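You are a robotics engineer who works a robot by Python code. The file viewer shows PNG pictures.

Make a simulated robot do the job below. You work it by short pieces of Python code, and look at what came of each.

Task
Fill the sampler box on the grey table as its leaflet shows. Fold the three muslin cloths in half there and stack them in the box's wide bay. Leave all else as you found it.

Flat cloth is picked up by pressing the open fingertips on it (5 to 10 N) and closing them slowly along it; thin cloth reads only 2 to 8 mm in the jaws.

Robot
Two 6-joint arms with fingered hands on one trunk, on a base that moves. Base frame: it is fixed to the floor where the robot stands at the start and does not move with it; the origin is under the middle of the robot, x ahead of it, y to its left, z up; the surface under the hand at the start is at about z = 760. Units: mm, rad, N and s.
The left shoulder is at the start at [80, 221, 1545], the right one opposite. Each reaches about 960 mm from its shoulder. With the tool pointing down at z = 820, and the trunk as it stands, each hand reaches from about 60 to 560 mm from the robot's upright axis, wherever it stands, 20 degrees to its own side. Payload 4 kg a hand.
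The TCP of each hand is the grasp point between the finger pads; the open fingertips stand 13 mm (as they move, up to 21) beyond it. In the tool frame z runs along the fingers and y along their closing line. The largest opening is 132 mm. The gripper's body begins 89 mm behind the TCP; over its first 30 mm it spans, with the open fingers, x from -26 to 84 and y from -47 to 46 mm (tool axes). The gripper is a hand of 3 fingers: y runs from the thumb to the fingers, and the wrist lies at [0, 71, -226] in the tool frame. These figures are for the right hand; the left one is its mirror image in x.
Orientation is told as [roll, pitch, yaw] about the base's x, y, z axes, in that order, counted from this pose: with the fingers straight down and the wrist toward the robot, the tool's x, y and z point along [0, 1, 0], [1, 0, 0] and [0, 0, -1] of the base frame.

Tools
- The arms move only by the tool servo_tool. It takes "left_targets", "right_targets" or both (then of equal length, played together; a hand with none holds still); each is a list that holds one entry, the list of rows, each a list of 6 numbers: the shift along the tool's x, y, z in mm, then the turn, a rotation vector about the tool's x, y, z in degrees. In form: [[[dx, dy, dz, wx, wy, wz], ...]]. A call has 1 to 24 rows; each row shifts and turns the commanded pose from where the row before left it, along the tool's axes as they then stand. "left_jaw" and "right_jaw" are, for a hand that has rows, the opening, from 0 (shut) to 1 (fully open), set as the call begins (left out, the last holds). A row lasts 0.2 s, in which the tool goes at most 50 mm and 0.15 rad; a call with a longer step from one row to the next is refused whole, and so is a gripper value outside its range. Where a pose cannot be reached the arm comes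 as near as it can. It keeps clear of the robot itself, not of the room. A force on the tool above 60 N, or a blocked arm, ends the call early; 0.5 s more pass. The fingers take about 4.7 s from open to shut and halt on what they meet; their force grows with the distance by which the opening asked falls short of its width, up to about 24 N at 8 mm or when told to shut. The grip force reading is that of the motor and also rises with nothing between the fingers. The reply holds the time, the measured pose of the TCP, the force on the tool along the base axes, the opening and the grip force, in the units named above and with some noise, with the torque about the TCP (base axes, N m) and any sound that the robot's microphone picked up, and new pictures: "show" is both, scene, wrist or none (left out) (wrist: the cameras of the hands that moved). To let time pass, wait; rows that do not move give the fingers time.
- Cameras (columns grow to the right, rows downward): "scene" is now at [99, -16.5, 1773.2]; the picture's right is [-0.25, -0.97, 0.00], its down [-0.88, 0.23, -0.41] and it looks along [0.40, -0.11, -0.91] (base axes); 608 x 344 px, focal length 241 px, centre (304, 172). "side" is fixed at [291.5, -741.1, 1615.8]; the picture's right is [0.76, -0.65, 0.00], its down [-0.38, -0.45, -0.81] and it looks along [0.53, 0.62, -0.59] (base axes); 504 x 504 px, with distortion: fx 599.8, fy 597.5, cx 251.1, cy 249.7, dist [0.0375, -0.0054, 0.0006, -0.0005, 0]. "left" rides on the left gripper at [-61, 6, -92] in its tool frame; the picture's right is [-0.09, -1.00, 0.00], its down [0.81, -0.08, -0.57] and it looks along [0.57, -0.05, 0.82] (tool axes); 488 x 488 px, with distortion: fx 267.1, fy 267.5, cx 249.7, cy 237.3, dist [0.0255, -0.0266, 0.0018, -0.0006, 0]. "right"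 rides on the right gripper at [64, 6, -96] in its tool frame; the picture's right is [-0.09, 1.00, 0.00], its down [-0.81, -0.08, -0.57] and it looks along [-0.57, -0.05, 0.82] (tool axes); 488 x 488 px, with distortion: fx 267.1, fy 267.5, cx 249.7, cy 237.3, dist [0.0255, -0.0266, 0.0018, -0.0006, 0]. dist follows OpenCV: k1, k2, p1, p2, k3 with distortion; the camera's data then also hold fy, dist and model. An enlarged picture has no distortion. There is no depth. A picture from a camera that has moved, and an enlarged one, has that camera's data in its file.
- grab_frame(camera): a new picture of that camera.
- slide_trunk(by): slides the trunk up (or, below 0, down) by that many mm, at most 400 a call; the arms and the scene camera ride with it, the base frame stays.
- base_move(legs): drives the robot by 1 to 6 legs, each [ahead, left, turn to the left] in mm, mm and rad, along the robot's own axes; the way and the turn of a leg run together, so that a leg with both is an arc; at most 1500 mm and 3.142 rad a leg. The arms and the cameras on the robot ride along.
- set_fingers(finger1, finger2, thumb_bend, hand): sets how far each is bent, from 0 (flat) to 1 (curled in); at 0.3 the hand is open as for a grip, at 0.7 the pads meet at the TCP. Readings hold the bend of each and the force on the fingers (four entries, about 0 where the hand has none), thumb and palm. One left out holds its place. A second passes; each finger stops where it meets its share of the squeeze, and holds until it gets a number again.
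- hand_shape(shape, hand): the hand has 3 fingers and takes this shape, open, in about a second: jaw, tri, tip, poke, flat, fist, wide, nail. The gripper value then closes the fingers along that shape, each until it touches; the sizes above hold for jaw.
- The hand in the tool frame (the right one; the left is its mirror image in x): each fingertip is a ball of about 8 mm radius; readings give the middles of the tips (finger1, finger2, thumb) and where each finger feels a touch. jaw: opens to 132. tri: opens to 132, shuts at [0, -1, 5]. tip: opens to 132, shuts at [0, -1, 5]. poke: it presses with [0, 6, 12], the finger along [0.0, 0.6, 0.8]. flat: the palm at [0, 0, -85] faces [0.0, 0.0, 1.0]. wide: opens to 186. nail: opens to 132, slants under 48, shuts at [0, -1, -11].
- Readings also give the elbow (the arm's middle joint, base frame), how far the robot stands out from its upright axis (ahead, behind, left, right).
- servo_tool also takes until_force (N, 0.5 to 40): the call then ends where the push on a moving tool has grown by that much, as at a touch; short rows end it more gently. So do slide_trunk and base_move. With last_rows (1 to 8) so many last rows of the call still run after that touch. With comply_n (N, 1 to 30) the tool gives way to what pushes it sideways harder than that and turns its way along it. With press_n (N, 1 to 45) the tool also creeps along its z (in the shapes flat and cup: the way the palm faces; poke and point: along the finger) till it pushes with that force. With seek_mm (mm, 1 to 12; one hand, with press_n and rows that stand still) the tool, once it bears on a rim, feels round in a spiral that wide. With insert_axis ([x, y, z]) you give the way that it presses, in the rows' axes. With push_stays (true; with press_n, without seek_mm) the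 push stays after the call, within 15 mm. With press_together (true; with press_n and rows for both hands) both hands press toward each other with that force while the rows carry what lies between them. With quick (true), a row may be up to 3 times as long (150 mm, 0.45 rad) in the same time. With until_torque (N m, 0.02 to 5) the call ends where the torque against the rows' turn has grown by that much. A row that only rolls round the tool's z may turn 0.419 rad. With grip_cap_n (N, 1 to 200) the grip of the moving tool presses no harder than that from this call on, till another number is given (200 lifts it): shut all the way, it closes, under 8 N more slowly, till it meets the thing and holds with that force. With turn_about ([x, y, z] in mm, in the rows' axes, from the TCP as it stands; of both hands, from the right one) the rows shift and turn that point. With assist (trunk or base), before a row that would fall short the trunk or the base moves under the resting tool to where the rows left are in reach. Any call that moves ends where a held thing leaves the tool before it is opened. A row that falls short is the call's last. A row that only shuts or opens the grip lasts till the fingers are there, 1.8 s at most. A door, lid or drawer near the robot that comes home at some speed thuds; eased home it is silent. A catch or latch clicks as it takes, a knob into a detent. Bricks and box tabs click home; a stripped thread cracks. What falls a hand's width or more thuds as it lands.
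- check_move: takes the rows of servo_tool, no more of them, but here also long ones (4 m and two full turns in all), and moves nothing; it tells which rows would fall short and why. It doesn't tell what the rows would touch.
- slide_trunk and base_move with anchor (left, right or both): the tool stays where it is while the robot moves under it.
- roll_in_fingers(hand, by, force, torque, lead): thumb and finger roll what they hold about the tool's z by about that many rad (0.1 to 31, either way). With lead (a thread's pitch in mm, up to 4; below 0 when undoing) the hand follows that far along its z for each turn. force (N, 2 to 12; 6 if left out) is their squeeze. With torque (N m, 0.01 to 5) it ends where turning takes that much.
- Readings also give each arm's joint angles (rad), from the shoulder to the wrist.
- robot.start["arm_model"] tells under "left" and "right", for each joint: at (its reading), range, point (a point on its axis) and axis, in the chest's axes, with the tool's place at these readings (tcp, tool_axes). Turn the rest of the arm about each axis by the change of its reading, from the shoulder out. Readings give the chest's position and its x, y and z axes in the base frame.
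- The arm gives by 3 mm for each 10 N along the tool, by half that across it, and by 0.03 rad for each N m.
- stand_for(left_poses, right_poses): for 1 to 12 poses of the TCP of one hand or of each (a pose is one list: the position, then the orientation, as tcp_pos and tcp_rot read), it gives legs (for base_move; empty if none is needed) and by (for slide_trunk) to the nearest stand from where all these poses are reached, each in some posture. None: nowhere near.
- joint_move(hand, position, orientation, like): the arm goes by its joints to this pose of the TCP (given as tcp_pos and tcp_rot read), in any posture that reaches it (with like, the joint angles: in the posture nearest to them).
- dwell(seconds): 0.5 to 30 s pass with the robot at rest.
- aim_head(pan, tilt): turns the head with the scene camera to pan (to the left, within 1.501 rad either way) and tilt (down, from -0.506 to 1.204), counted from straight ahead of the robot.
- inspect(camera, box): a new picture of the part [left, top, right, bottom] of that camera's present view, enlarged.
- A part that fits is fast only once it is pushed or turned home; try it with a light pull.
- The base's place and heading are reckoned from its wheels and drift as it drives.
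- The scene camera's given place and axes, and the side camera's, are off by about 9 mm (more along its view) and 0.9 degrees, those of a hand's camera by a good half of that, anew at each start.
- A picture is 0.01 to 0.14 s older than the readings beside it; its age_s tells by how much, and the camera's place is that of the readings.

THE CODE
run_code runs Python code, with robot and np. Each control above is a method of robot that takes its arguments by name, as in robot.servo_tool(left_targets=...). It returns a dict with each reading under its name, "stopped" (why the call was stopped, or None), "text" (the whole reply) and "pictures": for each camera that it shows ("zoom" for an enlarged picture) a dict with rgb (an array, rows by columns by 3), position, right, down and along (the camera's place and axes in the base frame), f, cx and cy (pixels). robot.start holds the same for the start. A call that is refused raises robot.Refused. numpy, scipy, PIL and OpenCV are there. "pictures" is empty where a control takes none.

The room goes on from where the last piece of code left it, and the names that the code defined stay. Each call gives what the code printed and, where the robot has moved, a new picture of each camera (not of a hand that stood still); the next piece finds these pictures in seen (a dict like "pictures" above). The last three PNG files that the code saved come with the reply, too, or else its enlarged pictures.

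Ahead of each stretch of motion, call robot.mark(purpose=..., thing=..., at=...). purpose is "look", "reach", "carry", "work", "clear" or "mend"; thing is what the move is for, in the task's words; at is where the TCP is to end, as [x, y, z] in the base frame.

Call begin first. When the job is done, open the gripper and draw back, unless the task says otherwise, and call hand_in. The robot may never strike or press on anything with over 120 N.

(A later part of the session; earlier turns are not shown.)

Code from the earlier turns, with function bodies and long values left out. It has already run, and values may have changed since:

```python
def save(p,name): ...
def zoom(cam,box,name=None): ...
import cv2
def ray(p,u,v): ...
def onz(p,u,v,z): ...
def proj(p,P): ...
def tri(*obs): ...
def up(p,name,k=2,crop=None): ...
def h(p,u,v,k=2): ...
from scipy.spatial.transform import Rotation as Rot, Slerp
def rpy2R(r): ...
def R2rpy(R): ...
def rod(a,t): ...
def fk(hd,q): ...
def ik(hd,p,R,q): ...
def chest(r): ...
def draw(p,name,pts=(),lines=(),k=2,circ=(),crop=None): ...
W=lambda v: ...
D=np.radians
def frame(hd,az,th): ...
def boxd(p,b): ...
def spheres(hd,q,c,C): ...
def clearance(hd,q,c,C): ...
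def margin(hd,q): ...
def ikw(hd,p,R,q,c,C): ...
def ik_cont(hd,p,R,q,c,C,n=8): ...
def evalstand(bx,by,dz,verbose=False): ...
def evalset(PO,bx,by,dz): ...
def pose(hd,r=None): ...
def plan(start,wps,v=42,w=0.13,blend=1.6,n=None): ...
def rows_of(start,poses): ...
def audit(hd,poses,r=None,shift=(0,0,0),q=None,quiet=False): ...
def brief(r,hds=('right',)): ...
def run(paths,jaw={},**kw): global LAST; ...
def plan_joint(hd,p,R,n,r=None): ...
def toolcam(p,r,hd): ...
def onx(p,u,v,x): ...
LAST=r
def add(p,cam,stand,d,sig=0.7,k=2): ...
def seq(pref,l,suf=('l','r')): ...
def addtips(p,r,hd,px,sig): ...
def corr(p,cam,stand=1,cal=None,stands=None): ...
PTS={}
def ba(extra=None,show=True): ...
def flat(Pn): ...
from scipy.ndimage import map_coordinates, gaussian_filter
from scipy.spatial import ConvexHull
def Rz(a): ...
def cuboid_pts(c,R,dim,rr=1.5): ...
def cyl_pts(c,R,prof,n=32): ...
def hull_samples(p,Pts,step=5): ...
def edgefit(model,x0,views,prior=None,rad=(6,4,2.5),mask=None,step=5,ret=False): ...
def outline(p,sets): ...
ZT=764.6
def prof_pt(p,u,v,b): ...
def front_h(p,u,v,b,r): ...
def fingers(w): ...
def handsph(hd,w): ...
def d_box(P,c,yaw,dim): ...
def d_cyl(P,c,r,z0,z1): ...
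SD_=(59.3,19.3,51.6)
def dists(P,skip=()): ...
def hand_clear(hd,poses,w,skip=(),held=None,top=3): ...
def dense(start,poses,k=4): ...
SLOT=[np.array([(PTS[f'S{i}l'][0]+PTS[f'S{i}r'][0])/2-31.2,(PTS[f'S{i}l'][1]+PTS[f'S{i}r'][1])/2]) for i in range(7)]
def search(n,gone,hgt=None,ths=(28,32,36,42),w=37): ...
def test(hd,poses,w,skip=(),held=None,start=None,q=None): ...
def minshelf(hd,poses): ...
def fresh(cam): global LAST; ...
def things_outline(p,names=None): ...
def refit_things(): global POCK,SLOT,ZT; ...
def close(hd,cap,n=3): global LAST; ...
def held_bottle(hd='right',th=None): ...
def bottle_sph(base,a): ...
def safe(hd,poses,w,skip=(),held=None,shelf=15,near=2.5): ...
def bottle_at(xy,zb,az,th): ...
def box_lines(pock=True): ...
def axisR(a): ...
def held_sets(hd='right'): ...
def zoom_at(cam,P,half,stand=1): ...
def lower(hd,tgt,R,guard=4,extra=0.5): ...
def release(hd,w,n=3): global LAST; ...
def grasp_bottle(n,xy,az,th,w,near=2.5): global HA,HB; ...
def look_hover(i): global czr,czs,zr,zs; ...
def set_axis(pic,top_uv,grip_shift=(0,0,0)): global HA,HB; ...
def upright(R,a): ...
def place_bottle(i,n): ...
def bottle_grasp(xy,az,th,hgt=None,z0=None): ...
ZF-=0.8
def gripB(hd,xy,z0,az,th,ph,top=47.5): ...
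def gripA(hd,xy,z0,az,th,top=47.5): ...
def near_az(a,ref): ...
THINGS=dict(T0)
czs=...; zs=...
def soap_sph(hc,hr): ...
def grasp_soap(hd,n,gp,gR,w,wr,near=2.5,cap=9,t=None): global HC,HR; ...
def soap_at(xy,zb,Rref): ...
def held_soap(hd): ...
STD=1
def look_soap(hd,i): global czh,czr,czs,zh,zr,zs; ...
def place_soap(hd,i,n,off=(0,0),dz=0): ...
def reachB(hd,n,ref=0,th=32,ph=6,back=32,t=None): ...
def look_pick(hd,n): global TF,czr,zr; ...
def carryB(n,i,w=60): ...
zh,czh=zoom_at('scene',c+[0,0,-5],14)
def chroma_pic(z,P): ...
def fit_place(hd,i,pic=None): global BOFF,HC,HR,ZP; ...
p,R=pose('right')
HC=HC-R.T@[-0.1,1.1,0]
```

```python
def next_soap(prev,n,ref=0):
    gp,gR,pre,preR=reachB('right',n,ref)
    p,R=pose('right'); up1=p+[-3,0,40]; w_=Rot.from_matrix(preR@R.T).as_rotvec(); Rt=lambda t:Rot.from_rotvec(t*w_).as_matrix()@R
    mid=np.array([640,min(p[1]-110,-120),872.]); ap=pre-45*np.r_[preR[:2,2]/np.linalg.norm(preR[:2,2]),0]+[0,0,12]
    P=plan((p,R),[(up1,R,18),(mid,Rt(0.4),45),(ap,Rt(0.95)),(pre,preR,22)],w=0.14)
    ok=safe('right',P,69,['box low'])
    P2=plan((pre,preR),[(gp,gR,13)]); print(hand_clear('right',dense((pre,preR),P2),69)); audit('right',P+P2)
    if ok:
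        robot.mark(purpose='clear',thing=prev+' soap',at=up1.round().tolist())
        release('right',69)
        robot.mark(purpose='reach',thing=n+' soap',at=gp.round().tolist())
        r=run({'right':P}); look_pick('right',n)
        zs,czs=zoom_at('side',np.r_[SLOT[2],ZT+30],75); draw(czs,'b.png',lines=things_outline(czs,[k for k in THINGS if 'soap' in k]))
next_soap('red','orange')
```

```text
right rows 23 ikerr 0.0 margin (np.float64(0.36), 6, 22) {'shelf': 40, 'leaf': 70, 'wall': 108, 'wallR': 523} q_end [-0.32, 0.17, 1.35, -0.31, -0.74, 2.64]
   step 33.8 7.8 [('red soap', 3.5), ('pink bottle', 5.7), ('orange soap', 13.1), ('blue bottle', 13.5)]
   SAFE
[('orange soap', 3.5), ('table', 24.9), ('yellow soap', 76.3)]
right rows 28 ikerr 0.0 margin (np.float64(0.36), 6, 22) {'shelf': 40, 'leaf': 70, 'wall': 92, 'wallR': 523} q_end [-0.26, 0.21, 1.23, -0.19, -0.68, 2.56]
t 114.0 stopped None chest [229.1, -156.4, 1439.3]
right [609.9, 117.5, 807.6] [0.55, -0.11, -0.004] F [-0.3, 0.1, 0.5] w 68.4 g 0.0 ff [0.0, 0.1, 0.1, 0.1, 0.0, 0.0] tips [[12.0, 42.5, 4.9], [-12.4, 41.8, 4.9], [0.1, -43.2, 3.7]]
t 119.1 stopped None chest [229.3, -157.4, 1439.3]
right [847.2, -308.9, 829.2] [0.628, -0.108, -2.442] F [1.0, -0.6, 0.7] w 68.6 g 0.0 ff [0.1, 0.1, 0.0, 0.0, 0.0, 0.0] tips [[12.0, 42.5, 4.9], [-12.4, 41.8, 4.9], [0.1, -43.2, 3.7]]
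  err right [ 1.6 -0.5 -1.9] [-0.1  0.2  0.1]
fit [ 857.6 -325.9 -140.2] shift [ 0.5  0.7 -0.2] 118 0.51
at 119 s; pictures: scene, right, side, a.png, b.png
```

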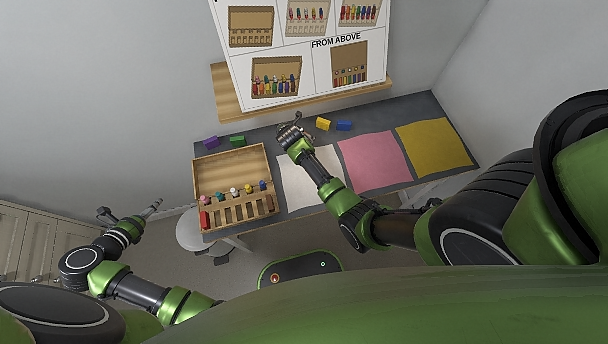

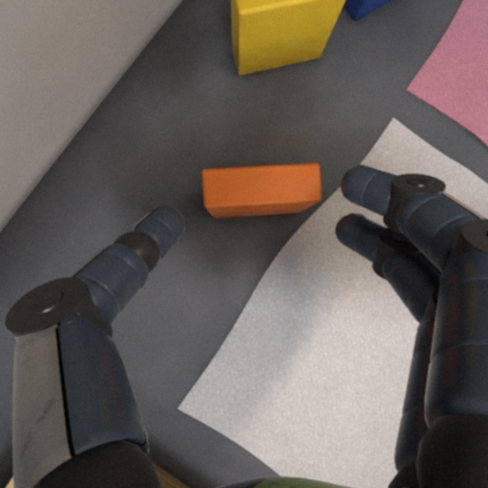

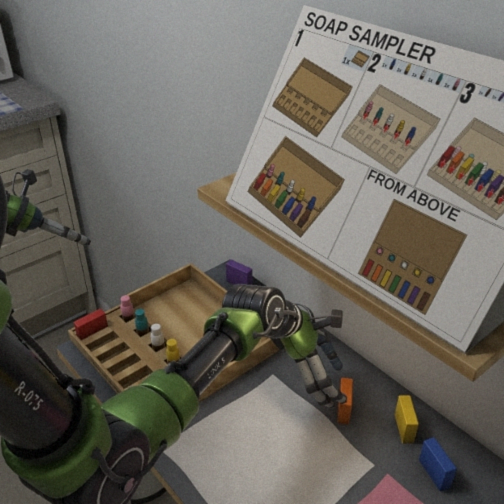

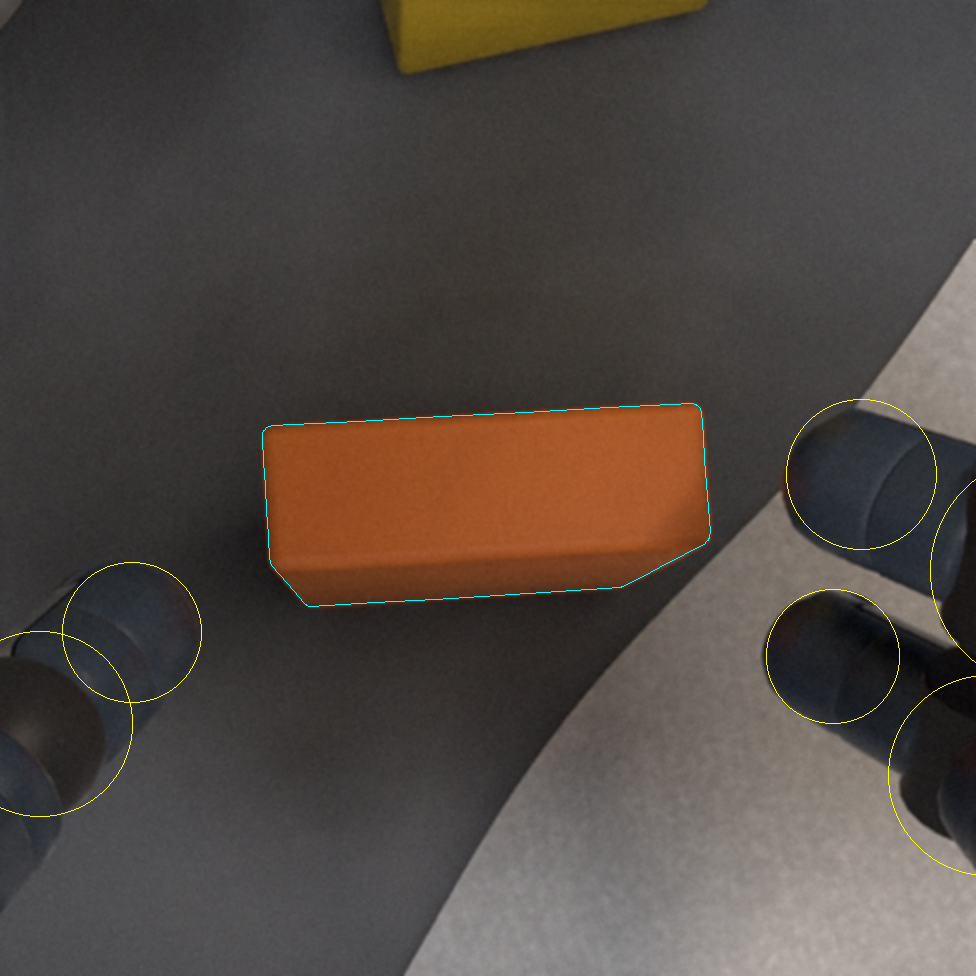

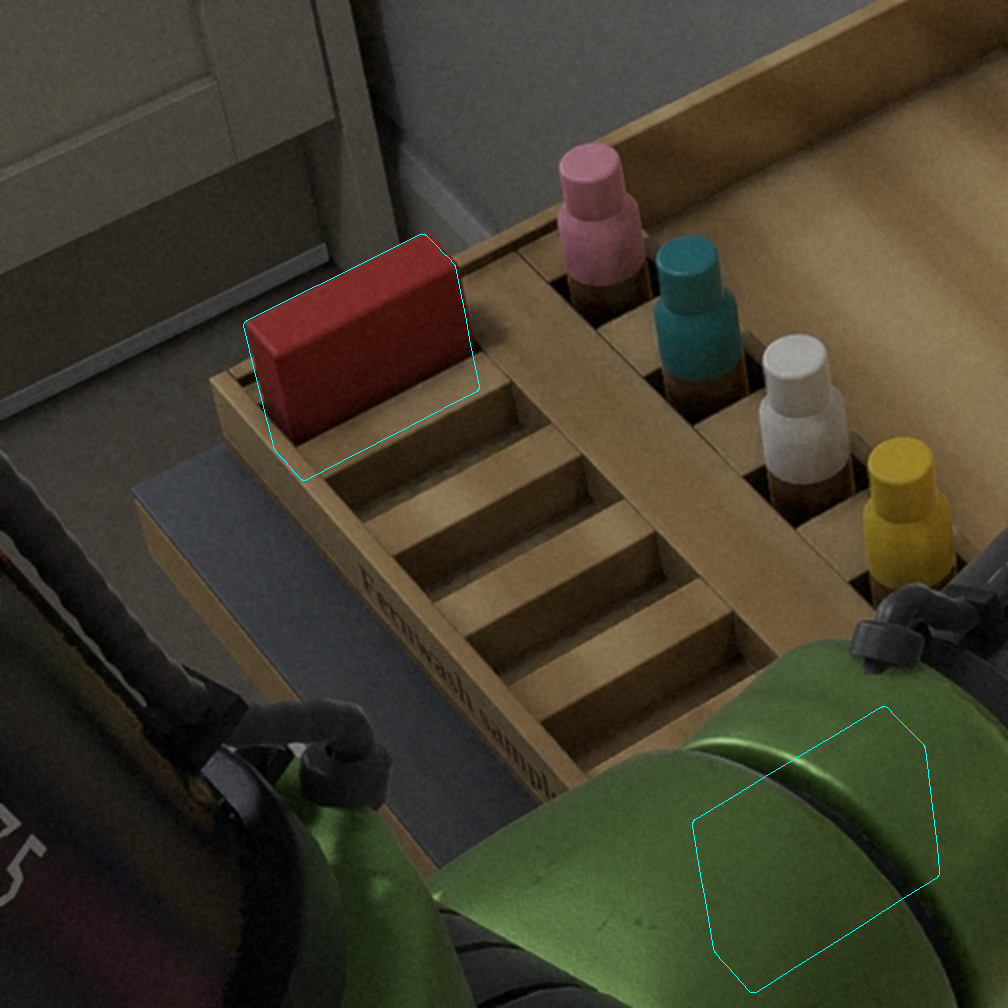

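```python
TC=np.array([-1.1,-0.3,4.1])
def look_soap(hd,i):
    global zs,czs,zh,czh
    fit_place(hd,i); p,R=pose(hd); c=p+R@HC
    zs,czs=zoom_at('side',c+[0,0,-10],45); draw(czs,'b.png',lines=outline(czs,held_soap(hd)))
    zh,czh=zoom_at('scene',c+[0,0,-10],18,STD); draw(czh,'c.png',lines=outline(czh,held_soap(hd)))
gp,gR,_,_=reachB('right','orange',t=TF)
grasp_soap('right','orange',gp,gR,68.6,(52,63),t=TF,near=2)
carryB('orange',1)
```

```text
right rows 5 ikerr 0.0 margin (np.float64(0.37), 6, 0) {'shelf': 41, 'leaf': 72, 'wall': 91, 'wallR': 574} q_end [-0.26, 0.22, 1.22, -0.2, -0.68, 2.57]
   step 10.7 1.3 [('orange soap', 2.5), ('table', 24.9), ('yellow soap', 75.2), ('wall', 78.4)]
   SAFE
t 120.5 stopped None chest [229.3, -157.5, 1439.3]
right [857.2, -324.7, 802.0] [0.555, -0.101, -2.442] F [0.9, -1.2, 1.0] w 68.6 g 0.1 ff [0.0, 0.0, 0.0, 0.0, 0.0, 0.0] tips [[12.0, 42.5, 4.9], [-12.4, 41.8, 4.9], [0.1, -43.2, 3.7]]
  err right [ 0.3  0.2 -0.3] [ 0.3 -0.   0.3]
t 122.0 stopped None chest [229.4, -157.5, 1439.2]
right [857.0, -324.7, 801.8] [0.555, -0.101, -2.442] F [0.8, -0.7, 0.7] w 55.9 g 9.3 ff [4.2, 4.4, 0.1, 0.0, 8.7, 0.0] tips [[12.5, 37.3, 5.0], [-11.8, 36.1, 5.9], [-0.5, -36.4, 4.0]]
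  > right_touch: [[11.1, 30.4, 3.5], [-10.8, 30.4, 4.9], [-0.3, -29.7, 4.3]]
HC [-6.7 -1.2 13.4]
right rows 23 ikerr 0.0 margin (np.float64(0.28), 5, 19) {'shelf': 42, 'leaf': 72, 'wall': 93, 'wallR': 530} q_end [-0.76, 0.32, 1.18, 0.76, -1.67, 0.53]
   step 40.3 7.7 [('box low', 6.9), ('brown soap', 14.5), ('teal bottle', 15.7), ('red soap', 20.0)]
   SAFE
t 127.1 stopped None chest [229.2, -156.4, 1439.2]
right [610.7, 80.5, 837.7] [0.553, -0.098, 0.007] F [-0.1, 0.8, -0.5] w 55.9 g 9.3 ff [4.3, 4.5, 0.0, 0.0, 8.6, 0.0] tips [[12.5, 37.3, 5.0], [-11.8, 36.1, 5.9], [-0.5, -36.4, 4.0]]
  > right_touch: [[11.6, 30.2, 4.3], [-11.8, 30.9, 5.4], [-0.1, -29.6, 3.9]]
  err right [ 0.9  1.3 -0.1] [-0.1  0.2 -0.1]
soap shift [ 0.4 -0.9  0.4] 180 0.76
box offset [ 0.3 -1.6] 209 0.41
soap - slot [1. 2.]
at 127 s; pictures: scene, right, side, a.png, b.png, c.png
```

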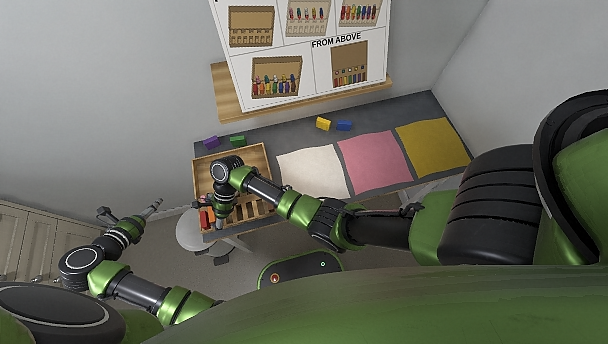

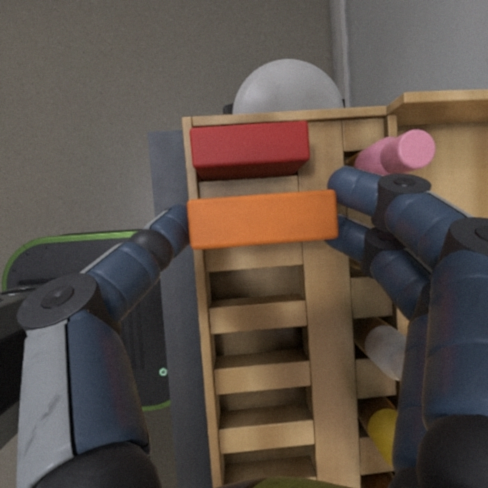

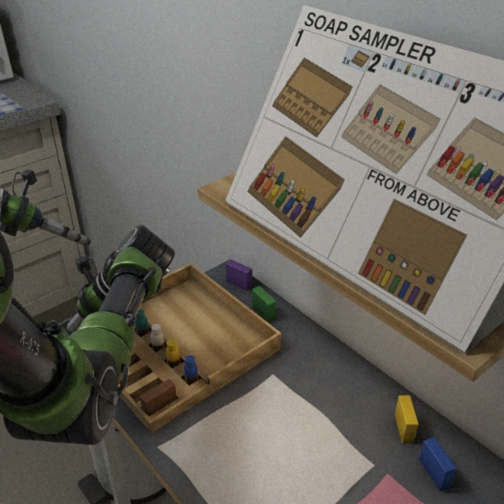

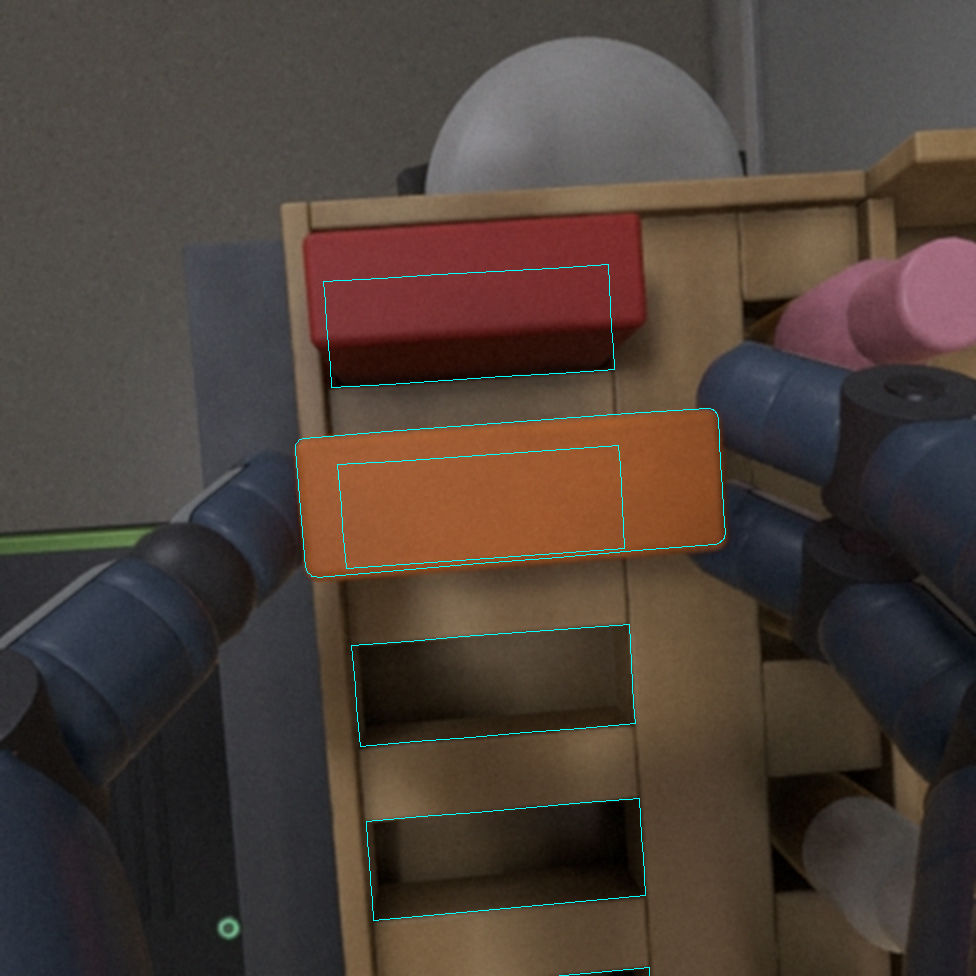

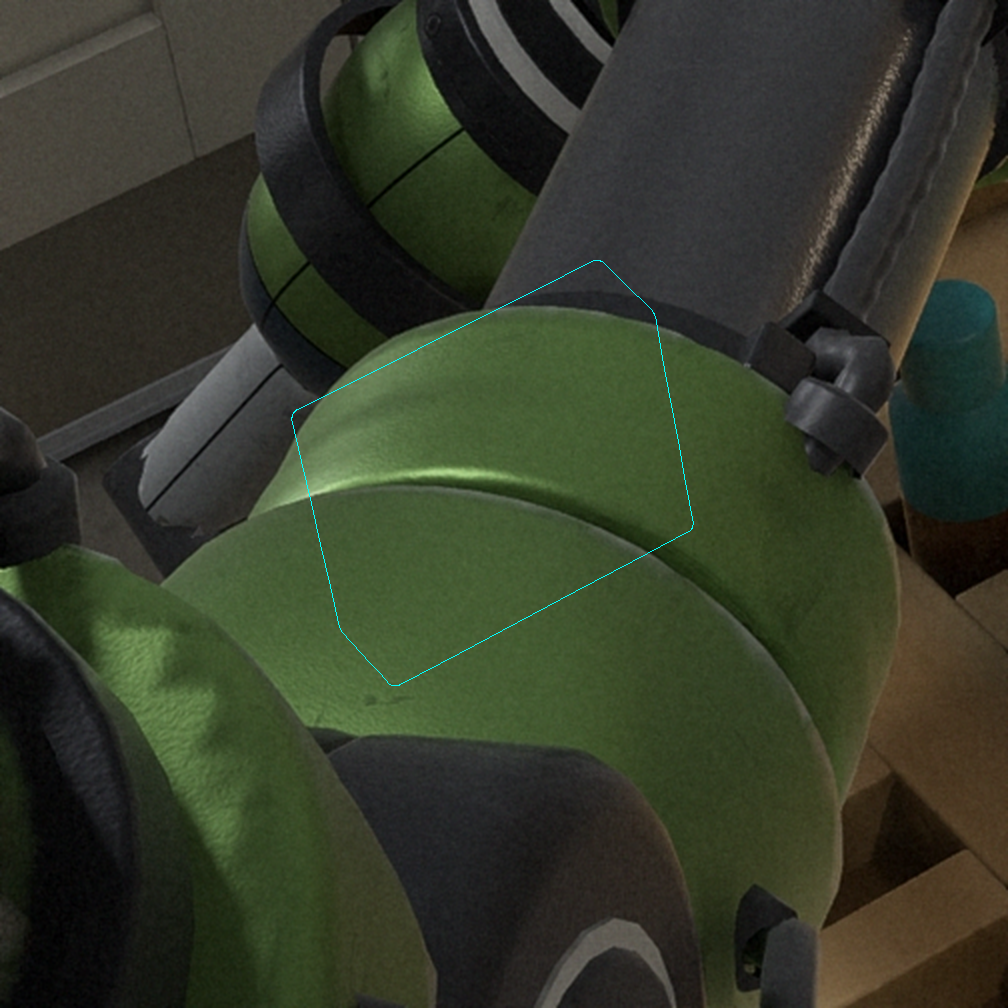

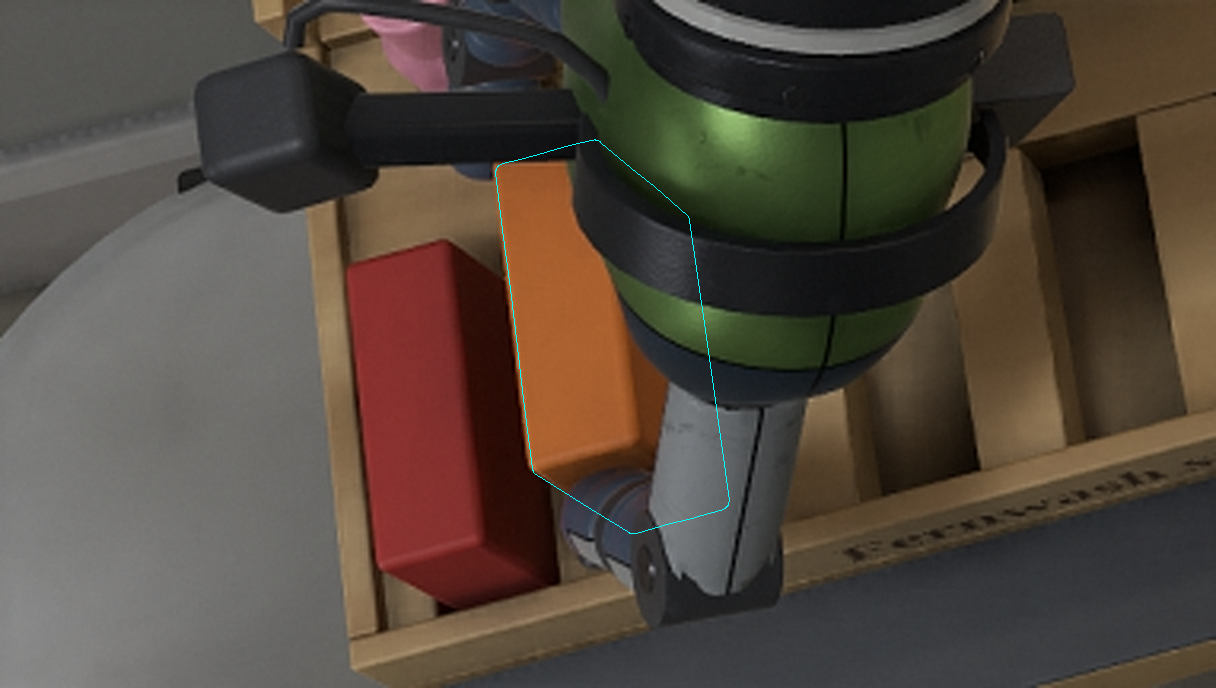

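```python
def seated(hd,r,c0_):
    p,R=pose(hd); z=zoom_at(hd,p+R@HC,170,STD)[1]; c=p+R@HC
    mod=lambda x:[cuboid_pts(c+[x[0],x[1],x[3]],Rz(D(x[2]))@R@HR,(59.5,19.4,51.6))]
    x,m,e=edgefit(mod,[0,0,0,0],[chroma_pic(z,c+[0,0,25])],prior=[3,3,3,10],rad=(12,6,4),step=3); print('in hand now',x,m,e)
    zb=c[2]-SD_[2]/2; ok=zb<ZF+1.6 and abs(x[3])<3 and abs(x[0])<1.5 and abs(x[1])<1.5 and r[hd+'_ft_force'][2]<8
    print('seated' if ok else 'NOT seated',zb); return ok
r=place_soap('right',1,'orange',BOFF)
if seated('right',r,None): next_soap('orange','yellow')
```

```text
[ -1.   -2.  -29.9] [('box low', 4.8), ('teal bottle', 5.1), ('red soap', 13.7)]
t 129.0 stopped None chest [229.1, -156.6, 1439.3]
right [610.1, 78.4, 807.7] [0.553, -0.098, 0.005] F [-0.2, 0.2, 0.4] w 55.9 g 8.7 ff [4.1, 4.4, 0.0, 0.0, 8.7, 0.1] tips [[12.5, 37.3, 5.0], [-11.8, 36.1, 5.9], [-0.5, -36.4, 4.0]]
  > right_touch: [[11.9, 31.4, 3.4], [-10.8, 29.9, 4.5], [-0.3, -30.1, 4.2]]
  err right [ 0.4 -0.1  0.4] [-0.1  0.2  0.2]
base [610.8  78.9 766.9] [610.1  80.5] 767.0349883576232
in hand now [ 0.9 -0.4 -0.   5.2] 165 0.22
NOT seated 766.9315028310398
at 129 s; pictures: scene, right, side, a.png
```

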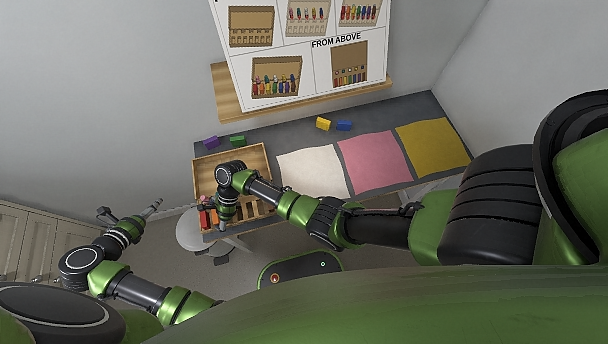

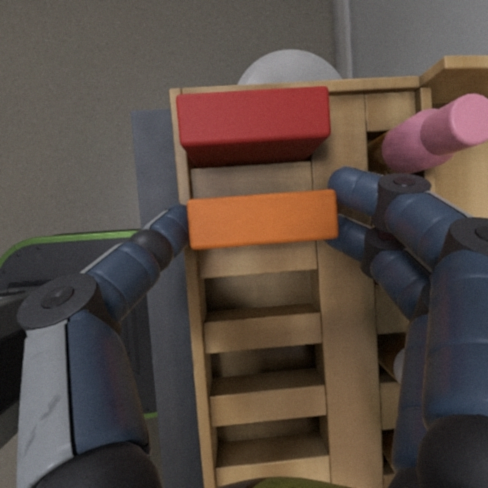

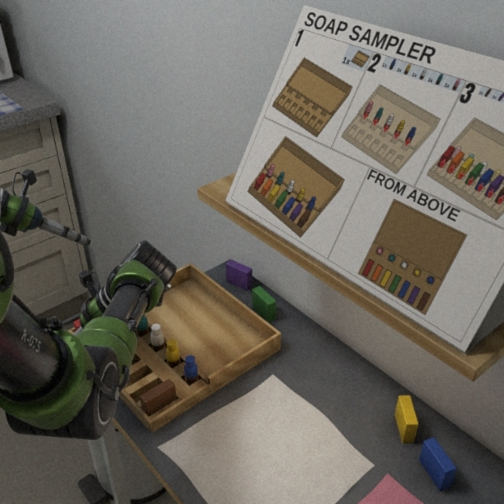

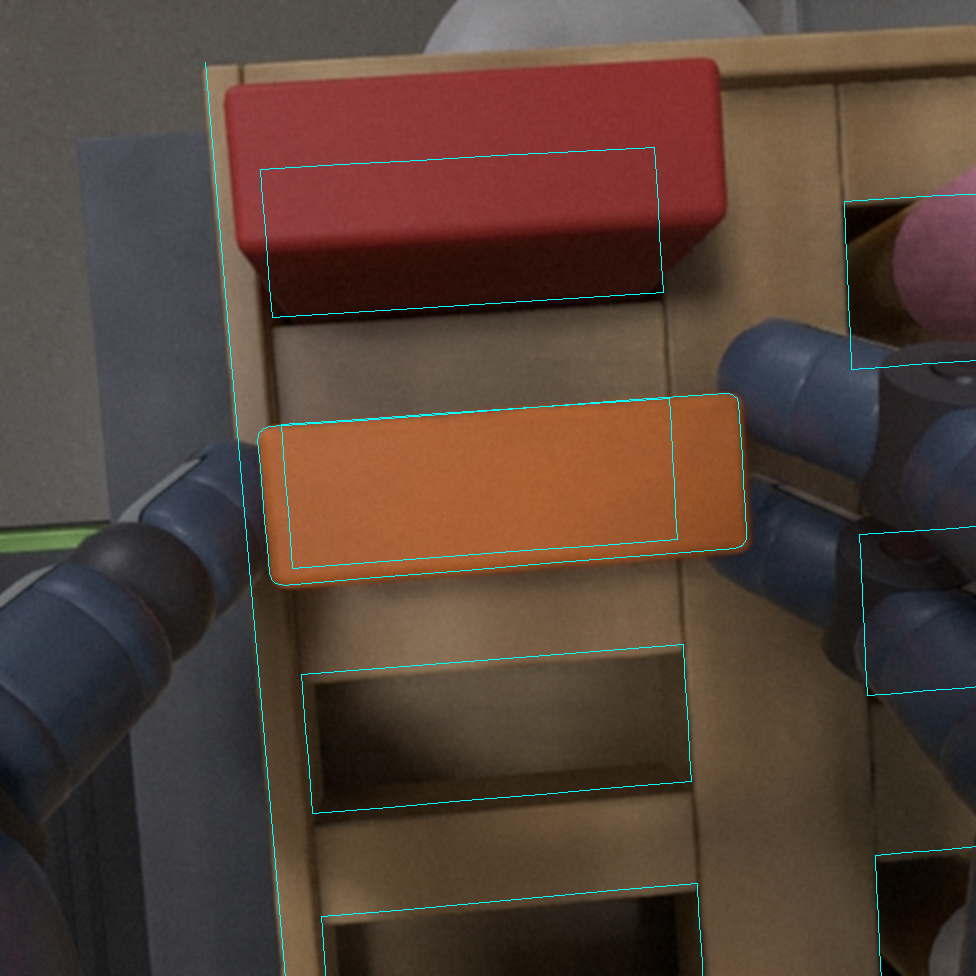

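```python
def soap_blob(z,hd):
    p,R=pose(hd); c=p+R@HC; m=(chroma_pic(z,c+[0,0,25])['rgb'][:,:,0]>120).astype(np.uint8); m=cv2.morphologyEx(m,cv2.MORPH_OPEN,np.ones((5,5)))
    n,lab,stt,cen=cv2.connectedComponentsWithStats(m); u,v=proj(z,c+[0,0,25])[0].round().astype(int); k=lab[v,u]; return cen[k],stt[k,4]
def seated(hd,r,before):
    cen,area=soap_blob(corr(fresh(hd),hd,STD),hd); p,R=pose(hd); zb=(p+R@HC)[2]-SD_[2]/2
    ok=zb<ZF+1.6 and np.linalg.norm(cen-before[0])<2.5 and abs(area/before[1]-1)<0.06 and r[hd+'_ft_force'][2]<8
    print('seated' if ok else 'NOT seated',round(zb,1),cen-before[0],round(area/before[1],3)); return ok
next_soap('orange','yellow')
```

```text
right rows 22 ikerr 0.0 margin (np.float64(0.33), 5, 2) {'shelf': 27, 'leaf': 58, 'wall': 62, 'wallR': 528} q_end [-0.04, 0.21, 1.29, 0.2, -0.7, 1.94]
   step 36.7 7.8 [('orange soap', 3.7), ('teal bottle', 5.0), ('yellow soap', 12.6), ('red soap', 13.9)]
   SAFE
[('yellow soap', 3.5), ('blue soap', 7.4), ('table', 24.9)]
right rows 27 ikerr 0.0 margin (np.float64(0.33), 5, 2) {'shelf': 27, 'leaf': 58, 'wall': 43, 'wallR': 528} q_end [0.0, 0.3, 1.11, 0.3, -0.67, 1.86]
t 130.6 stopped None chest [229.0, -156.6, 1439.3]
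right [609.5, 78.4, 807.7] [0.553, -0.098, 0.005] F [0.1, 0.2, -0.2] w 68.0 g 0.0 ff [0.1, 0.1, 0.1, 0.1, 0.0, 0.0] tips [[12.0, 42.7, 4.3], [-12.0, 41.8, 5.5], [0.2, -42.3, 4.3]]
t 135.6 stopped None chest [229.3, -157.9, 1439.3]
right [889.8, -406.8, 831.5] [0.63, -0.1, -2.271] F [1.3, -1.2, 1.1] w 68.2 g 0.1 ff [0.1, 0.0, 0.1, 0.0, 0.0, 0.0] tips [[12.0, 42.7, 4.3], [-12.0, 41.8, 5.5], [0.2, -42.3, 4.3]]
  err right [-3.  -2.3  0.4] [ 0.1 -0.2 -0.5]
fit [ 906.7 -418.7 -129.8] shift [ 0.3  0.7 -0.2] 118 0.66
at 136 s; pictures: scene, right, side, a.png, b.png
```

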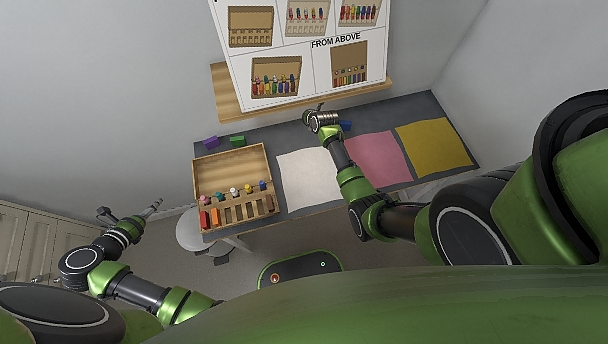

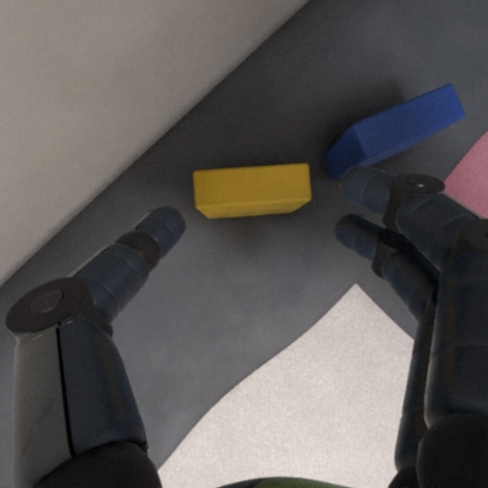

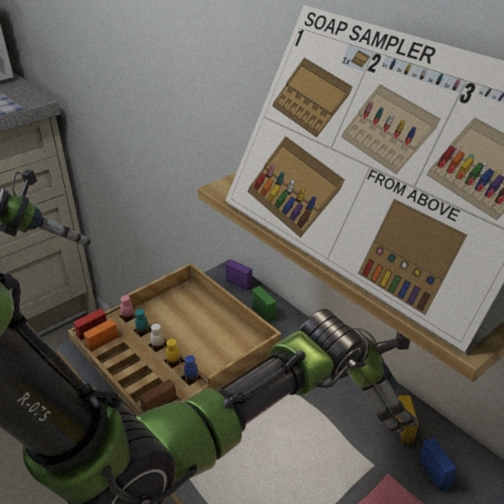

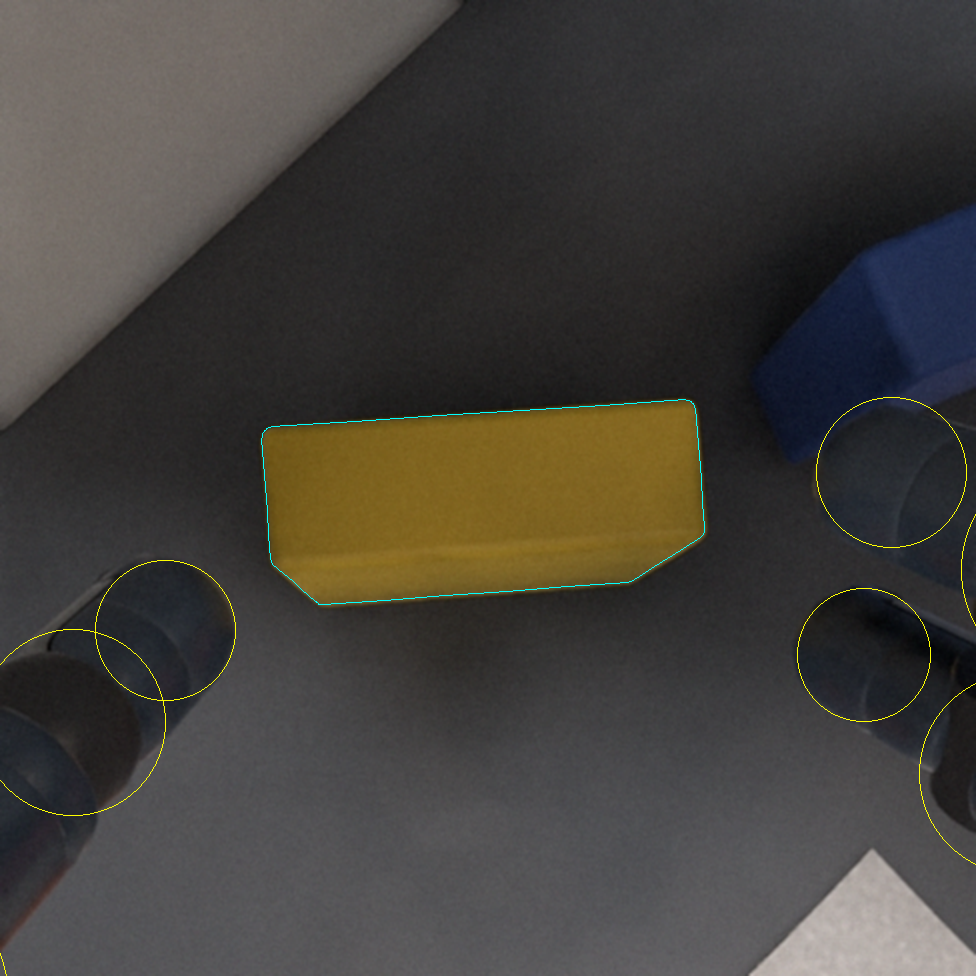

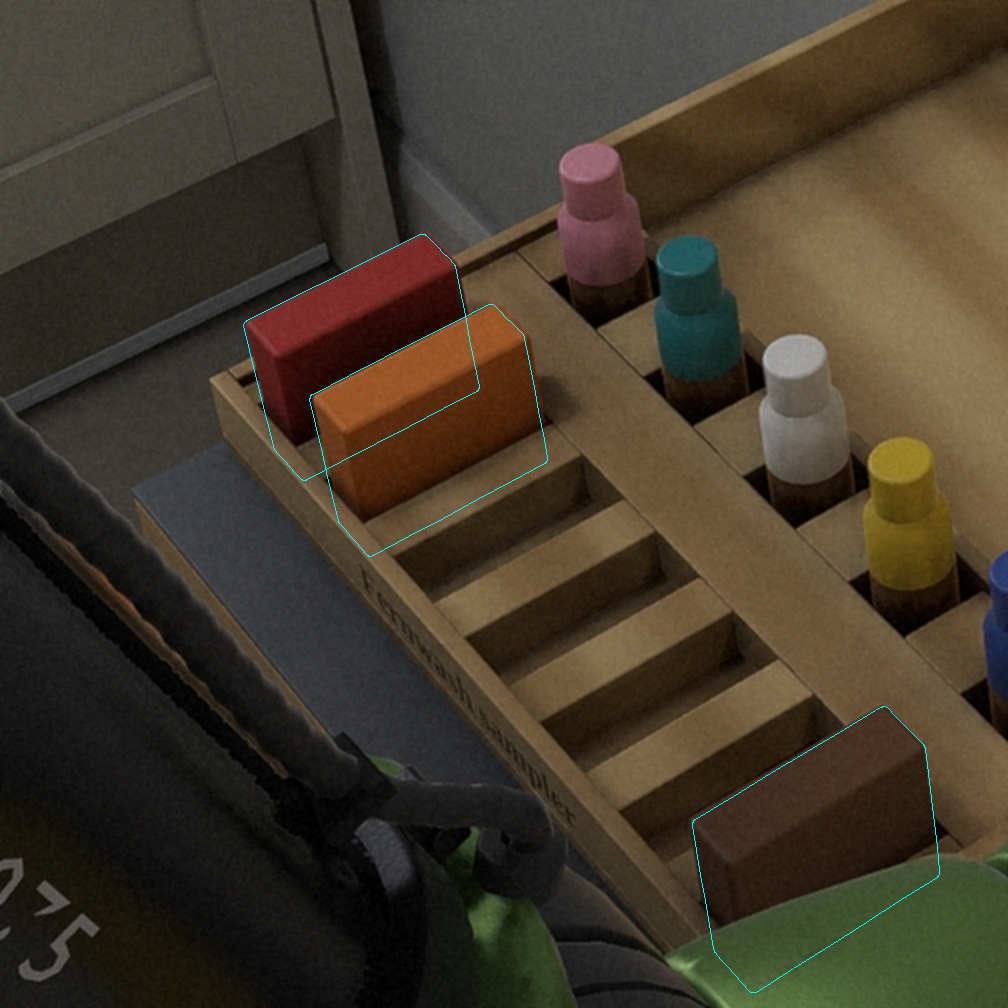

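```python
gp,gR,_,_=reachB('right','yellow',t=TF); THINGS['yellow soap']=TF
grasp_soap('right','yellow',gp,gR,68.2,(52,63),t=TF,near=1.5)
carryB('yellow',2)
```

```text
right rows 5 ikerr 0.0 margin (np.float64(1.06), 6, 0) {'shelf': 33, 'leaf': 64, 'wall': 42, 'wallR': 544} q_end [-0.0, 0.3, 1.11, 0.29, -0.67, 1.87]
   step 11.2 1.3 [('yellow soap', 3.7), ('blue soap', 8.5), ('table', 24.9), ('wall', 35.7)]
   SAFE
t 137.6 stopped None chest [229.5, -157.9, 1439.3]
right [905.5, -417.6, 802.2] [0.562, -0.103, -2.264] F [1.4, -0.5, 0.4] w 68.2 g 0.0 ff [0.0, 0.1, 0.1, 0.0, 0.1, 0.1] tips [[12.0, 42.7, 4.3], [-12.0, 41.8, 5.5], [0.2, -42.3, 4.3]]
  err right [-0.3  0.2 -0.1] [-0.1 -0.2  0.1]
t 139.2 stopped None chest [229.6, -157.9, 1439.2]
right [905.4, -417.3, 802.1] [0.562, -0.103, -2.264] F [1.4, -0.8, 0.6] w 56.0 g 8.9 ff [4.4, 4.4, 0.0, 0.0, 8.8, 0.0] tips [[11.7, 36.8, 5.9], [-12.1, 36.2, 5.3], [0.1, -36.2, 4.1]]
  > right_touch: [[11.6, 30.5, 4.8], [-11.8, 30.7, 4.8], [-0.2, -30.6, 4.5]]
HC [-6.5 -1.3 13.9]
right rows 23 ikerr 0.0 margin (np.float64(0.22), 5, 19) {'shelf': 32, 'leaf': 63, 'wall': 45, 'wallR': 532} q_end [-0.7, 0.23, 1.3, 0.76, -1.73, 0.51]
   step 35.0 7.8 [('box low', 6.9), ('blue soap', 11.9), ('brown soap', 16.0), ('white bottle', 20.3)]
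   SAFE
t 144.7 stopped None chest [229.0, -156.9, 1439.2]
right [609.9, 38.9, 839.5] [0.558, -0.099, 0.0] F [-0.3, 0.6, -0.5] w 56.0 g 8.9 ff [4.3, 4.4, 0.1, 0.1, 8.9, 0.0] tips [[11.7, 36.8, 5.9], [-12.1, 36.2, 5.3], [0.1, -36.2, 4.1]]
  > right_touch: [[10.9, 31.0, 3.4], [-11.7, 30.5, 4.0], [-0.2, -29.9, 3.7]]
  err right [0.1 0.4 1.4] [-0.2  0.2 -0.3]
soap shift [ 0.3 -2.   0.4] 122 0.41
box offset [ 0.3 -1.5] 208 0.41
soap - slot [-0.  -0.1]
at 145 s; pictures: scene, right, side, a.png, b.png, c.png
```

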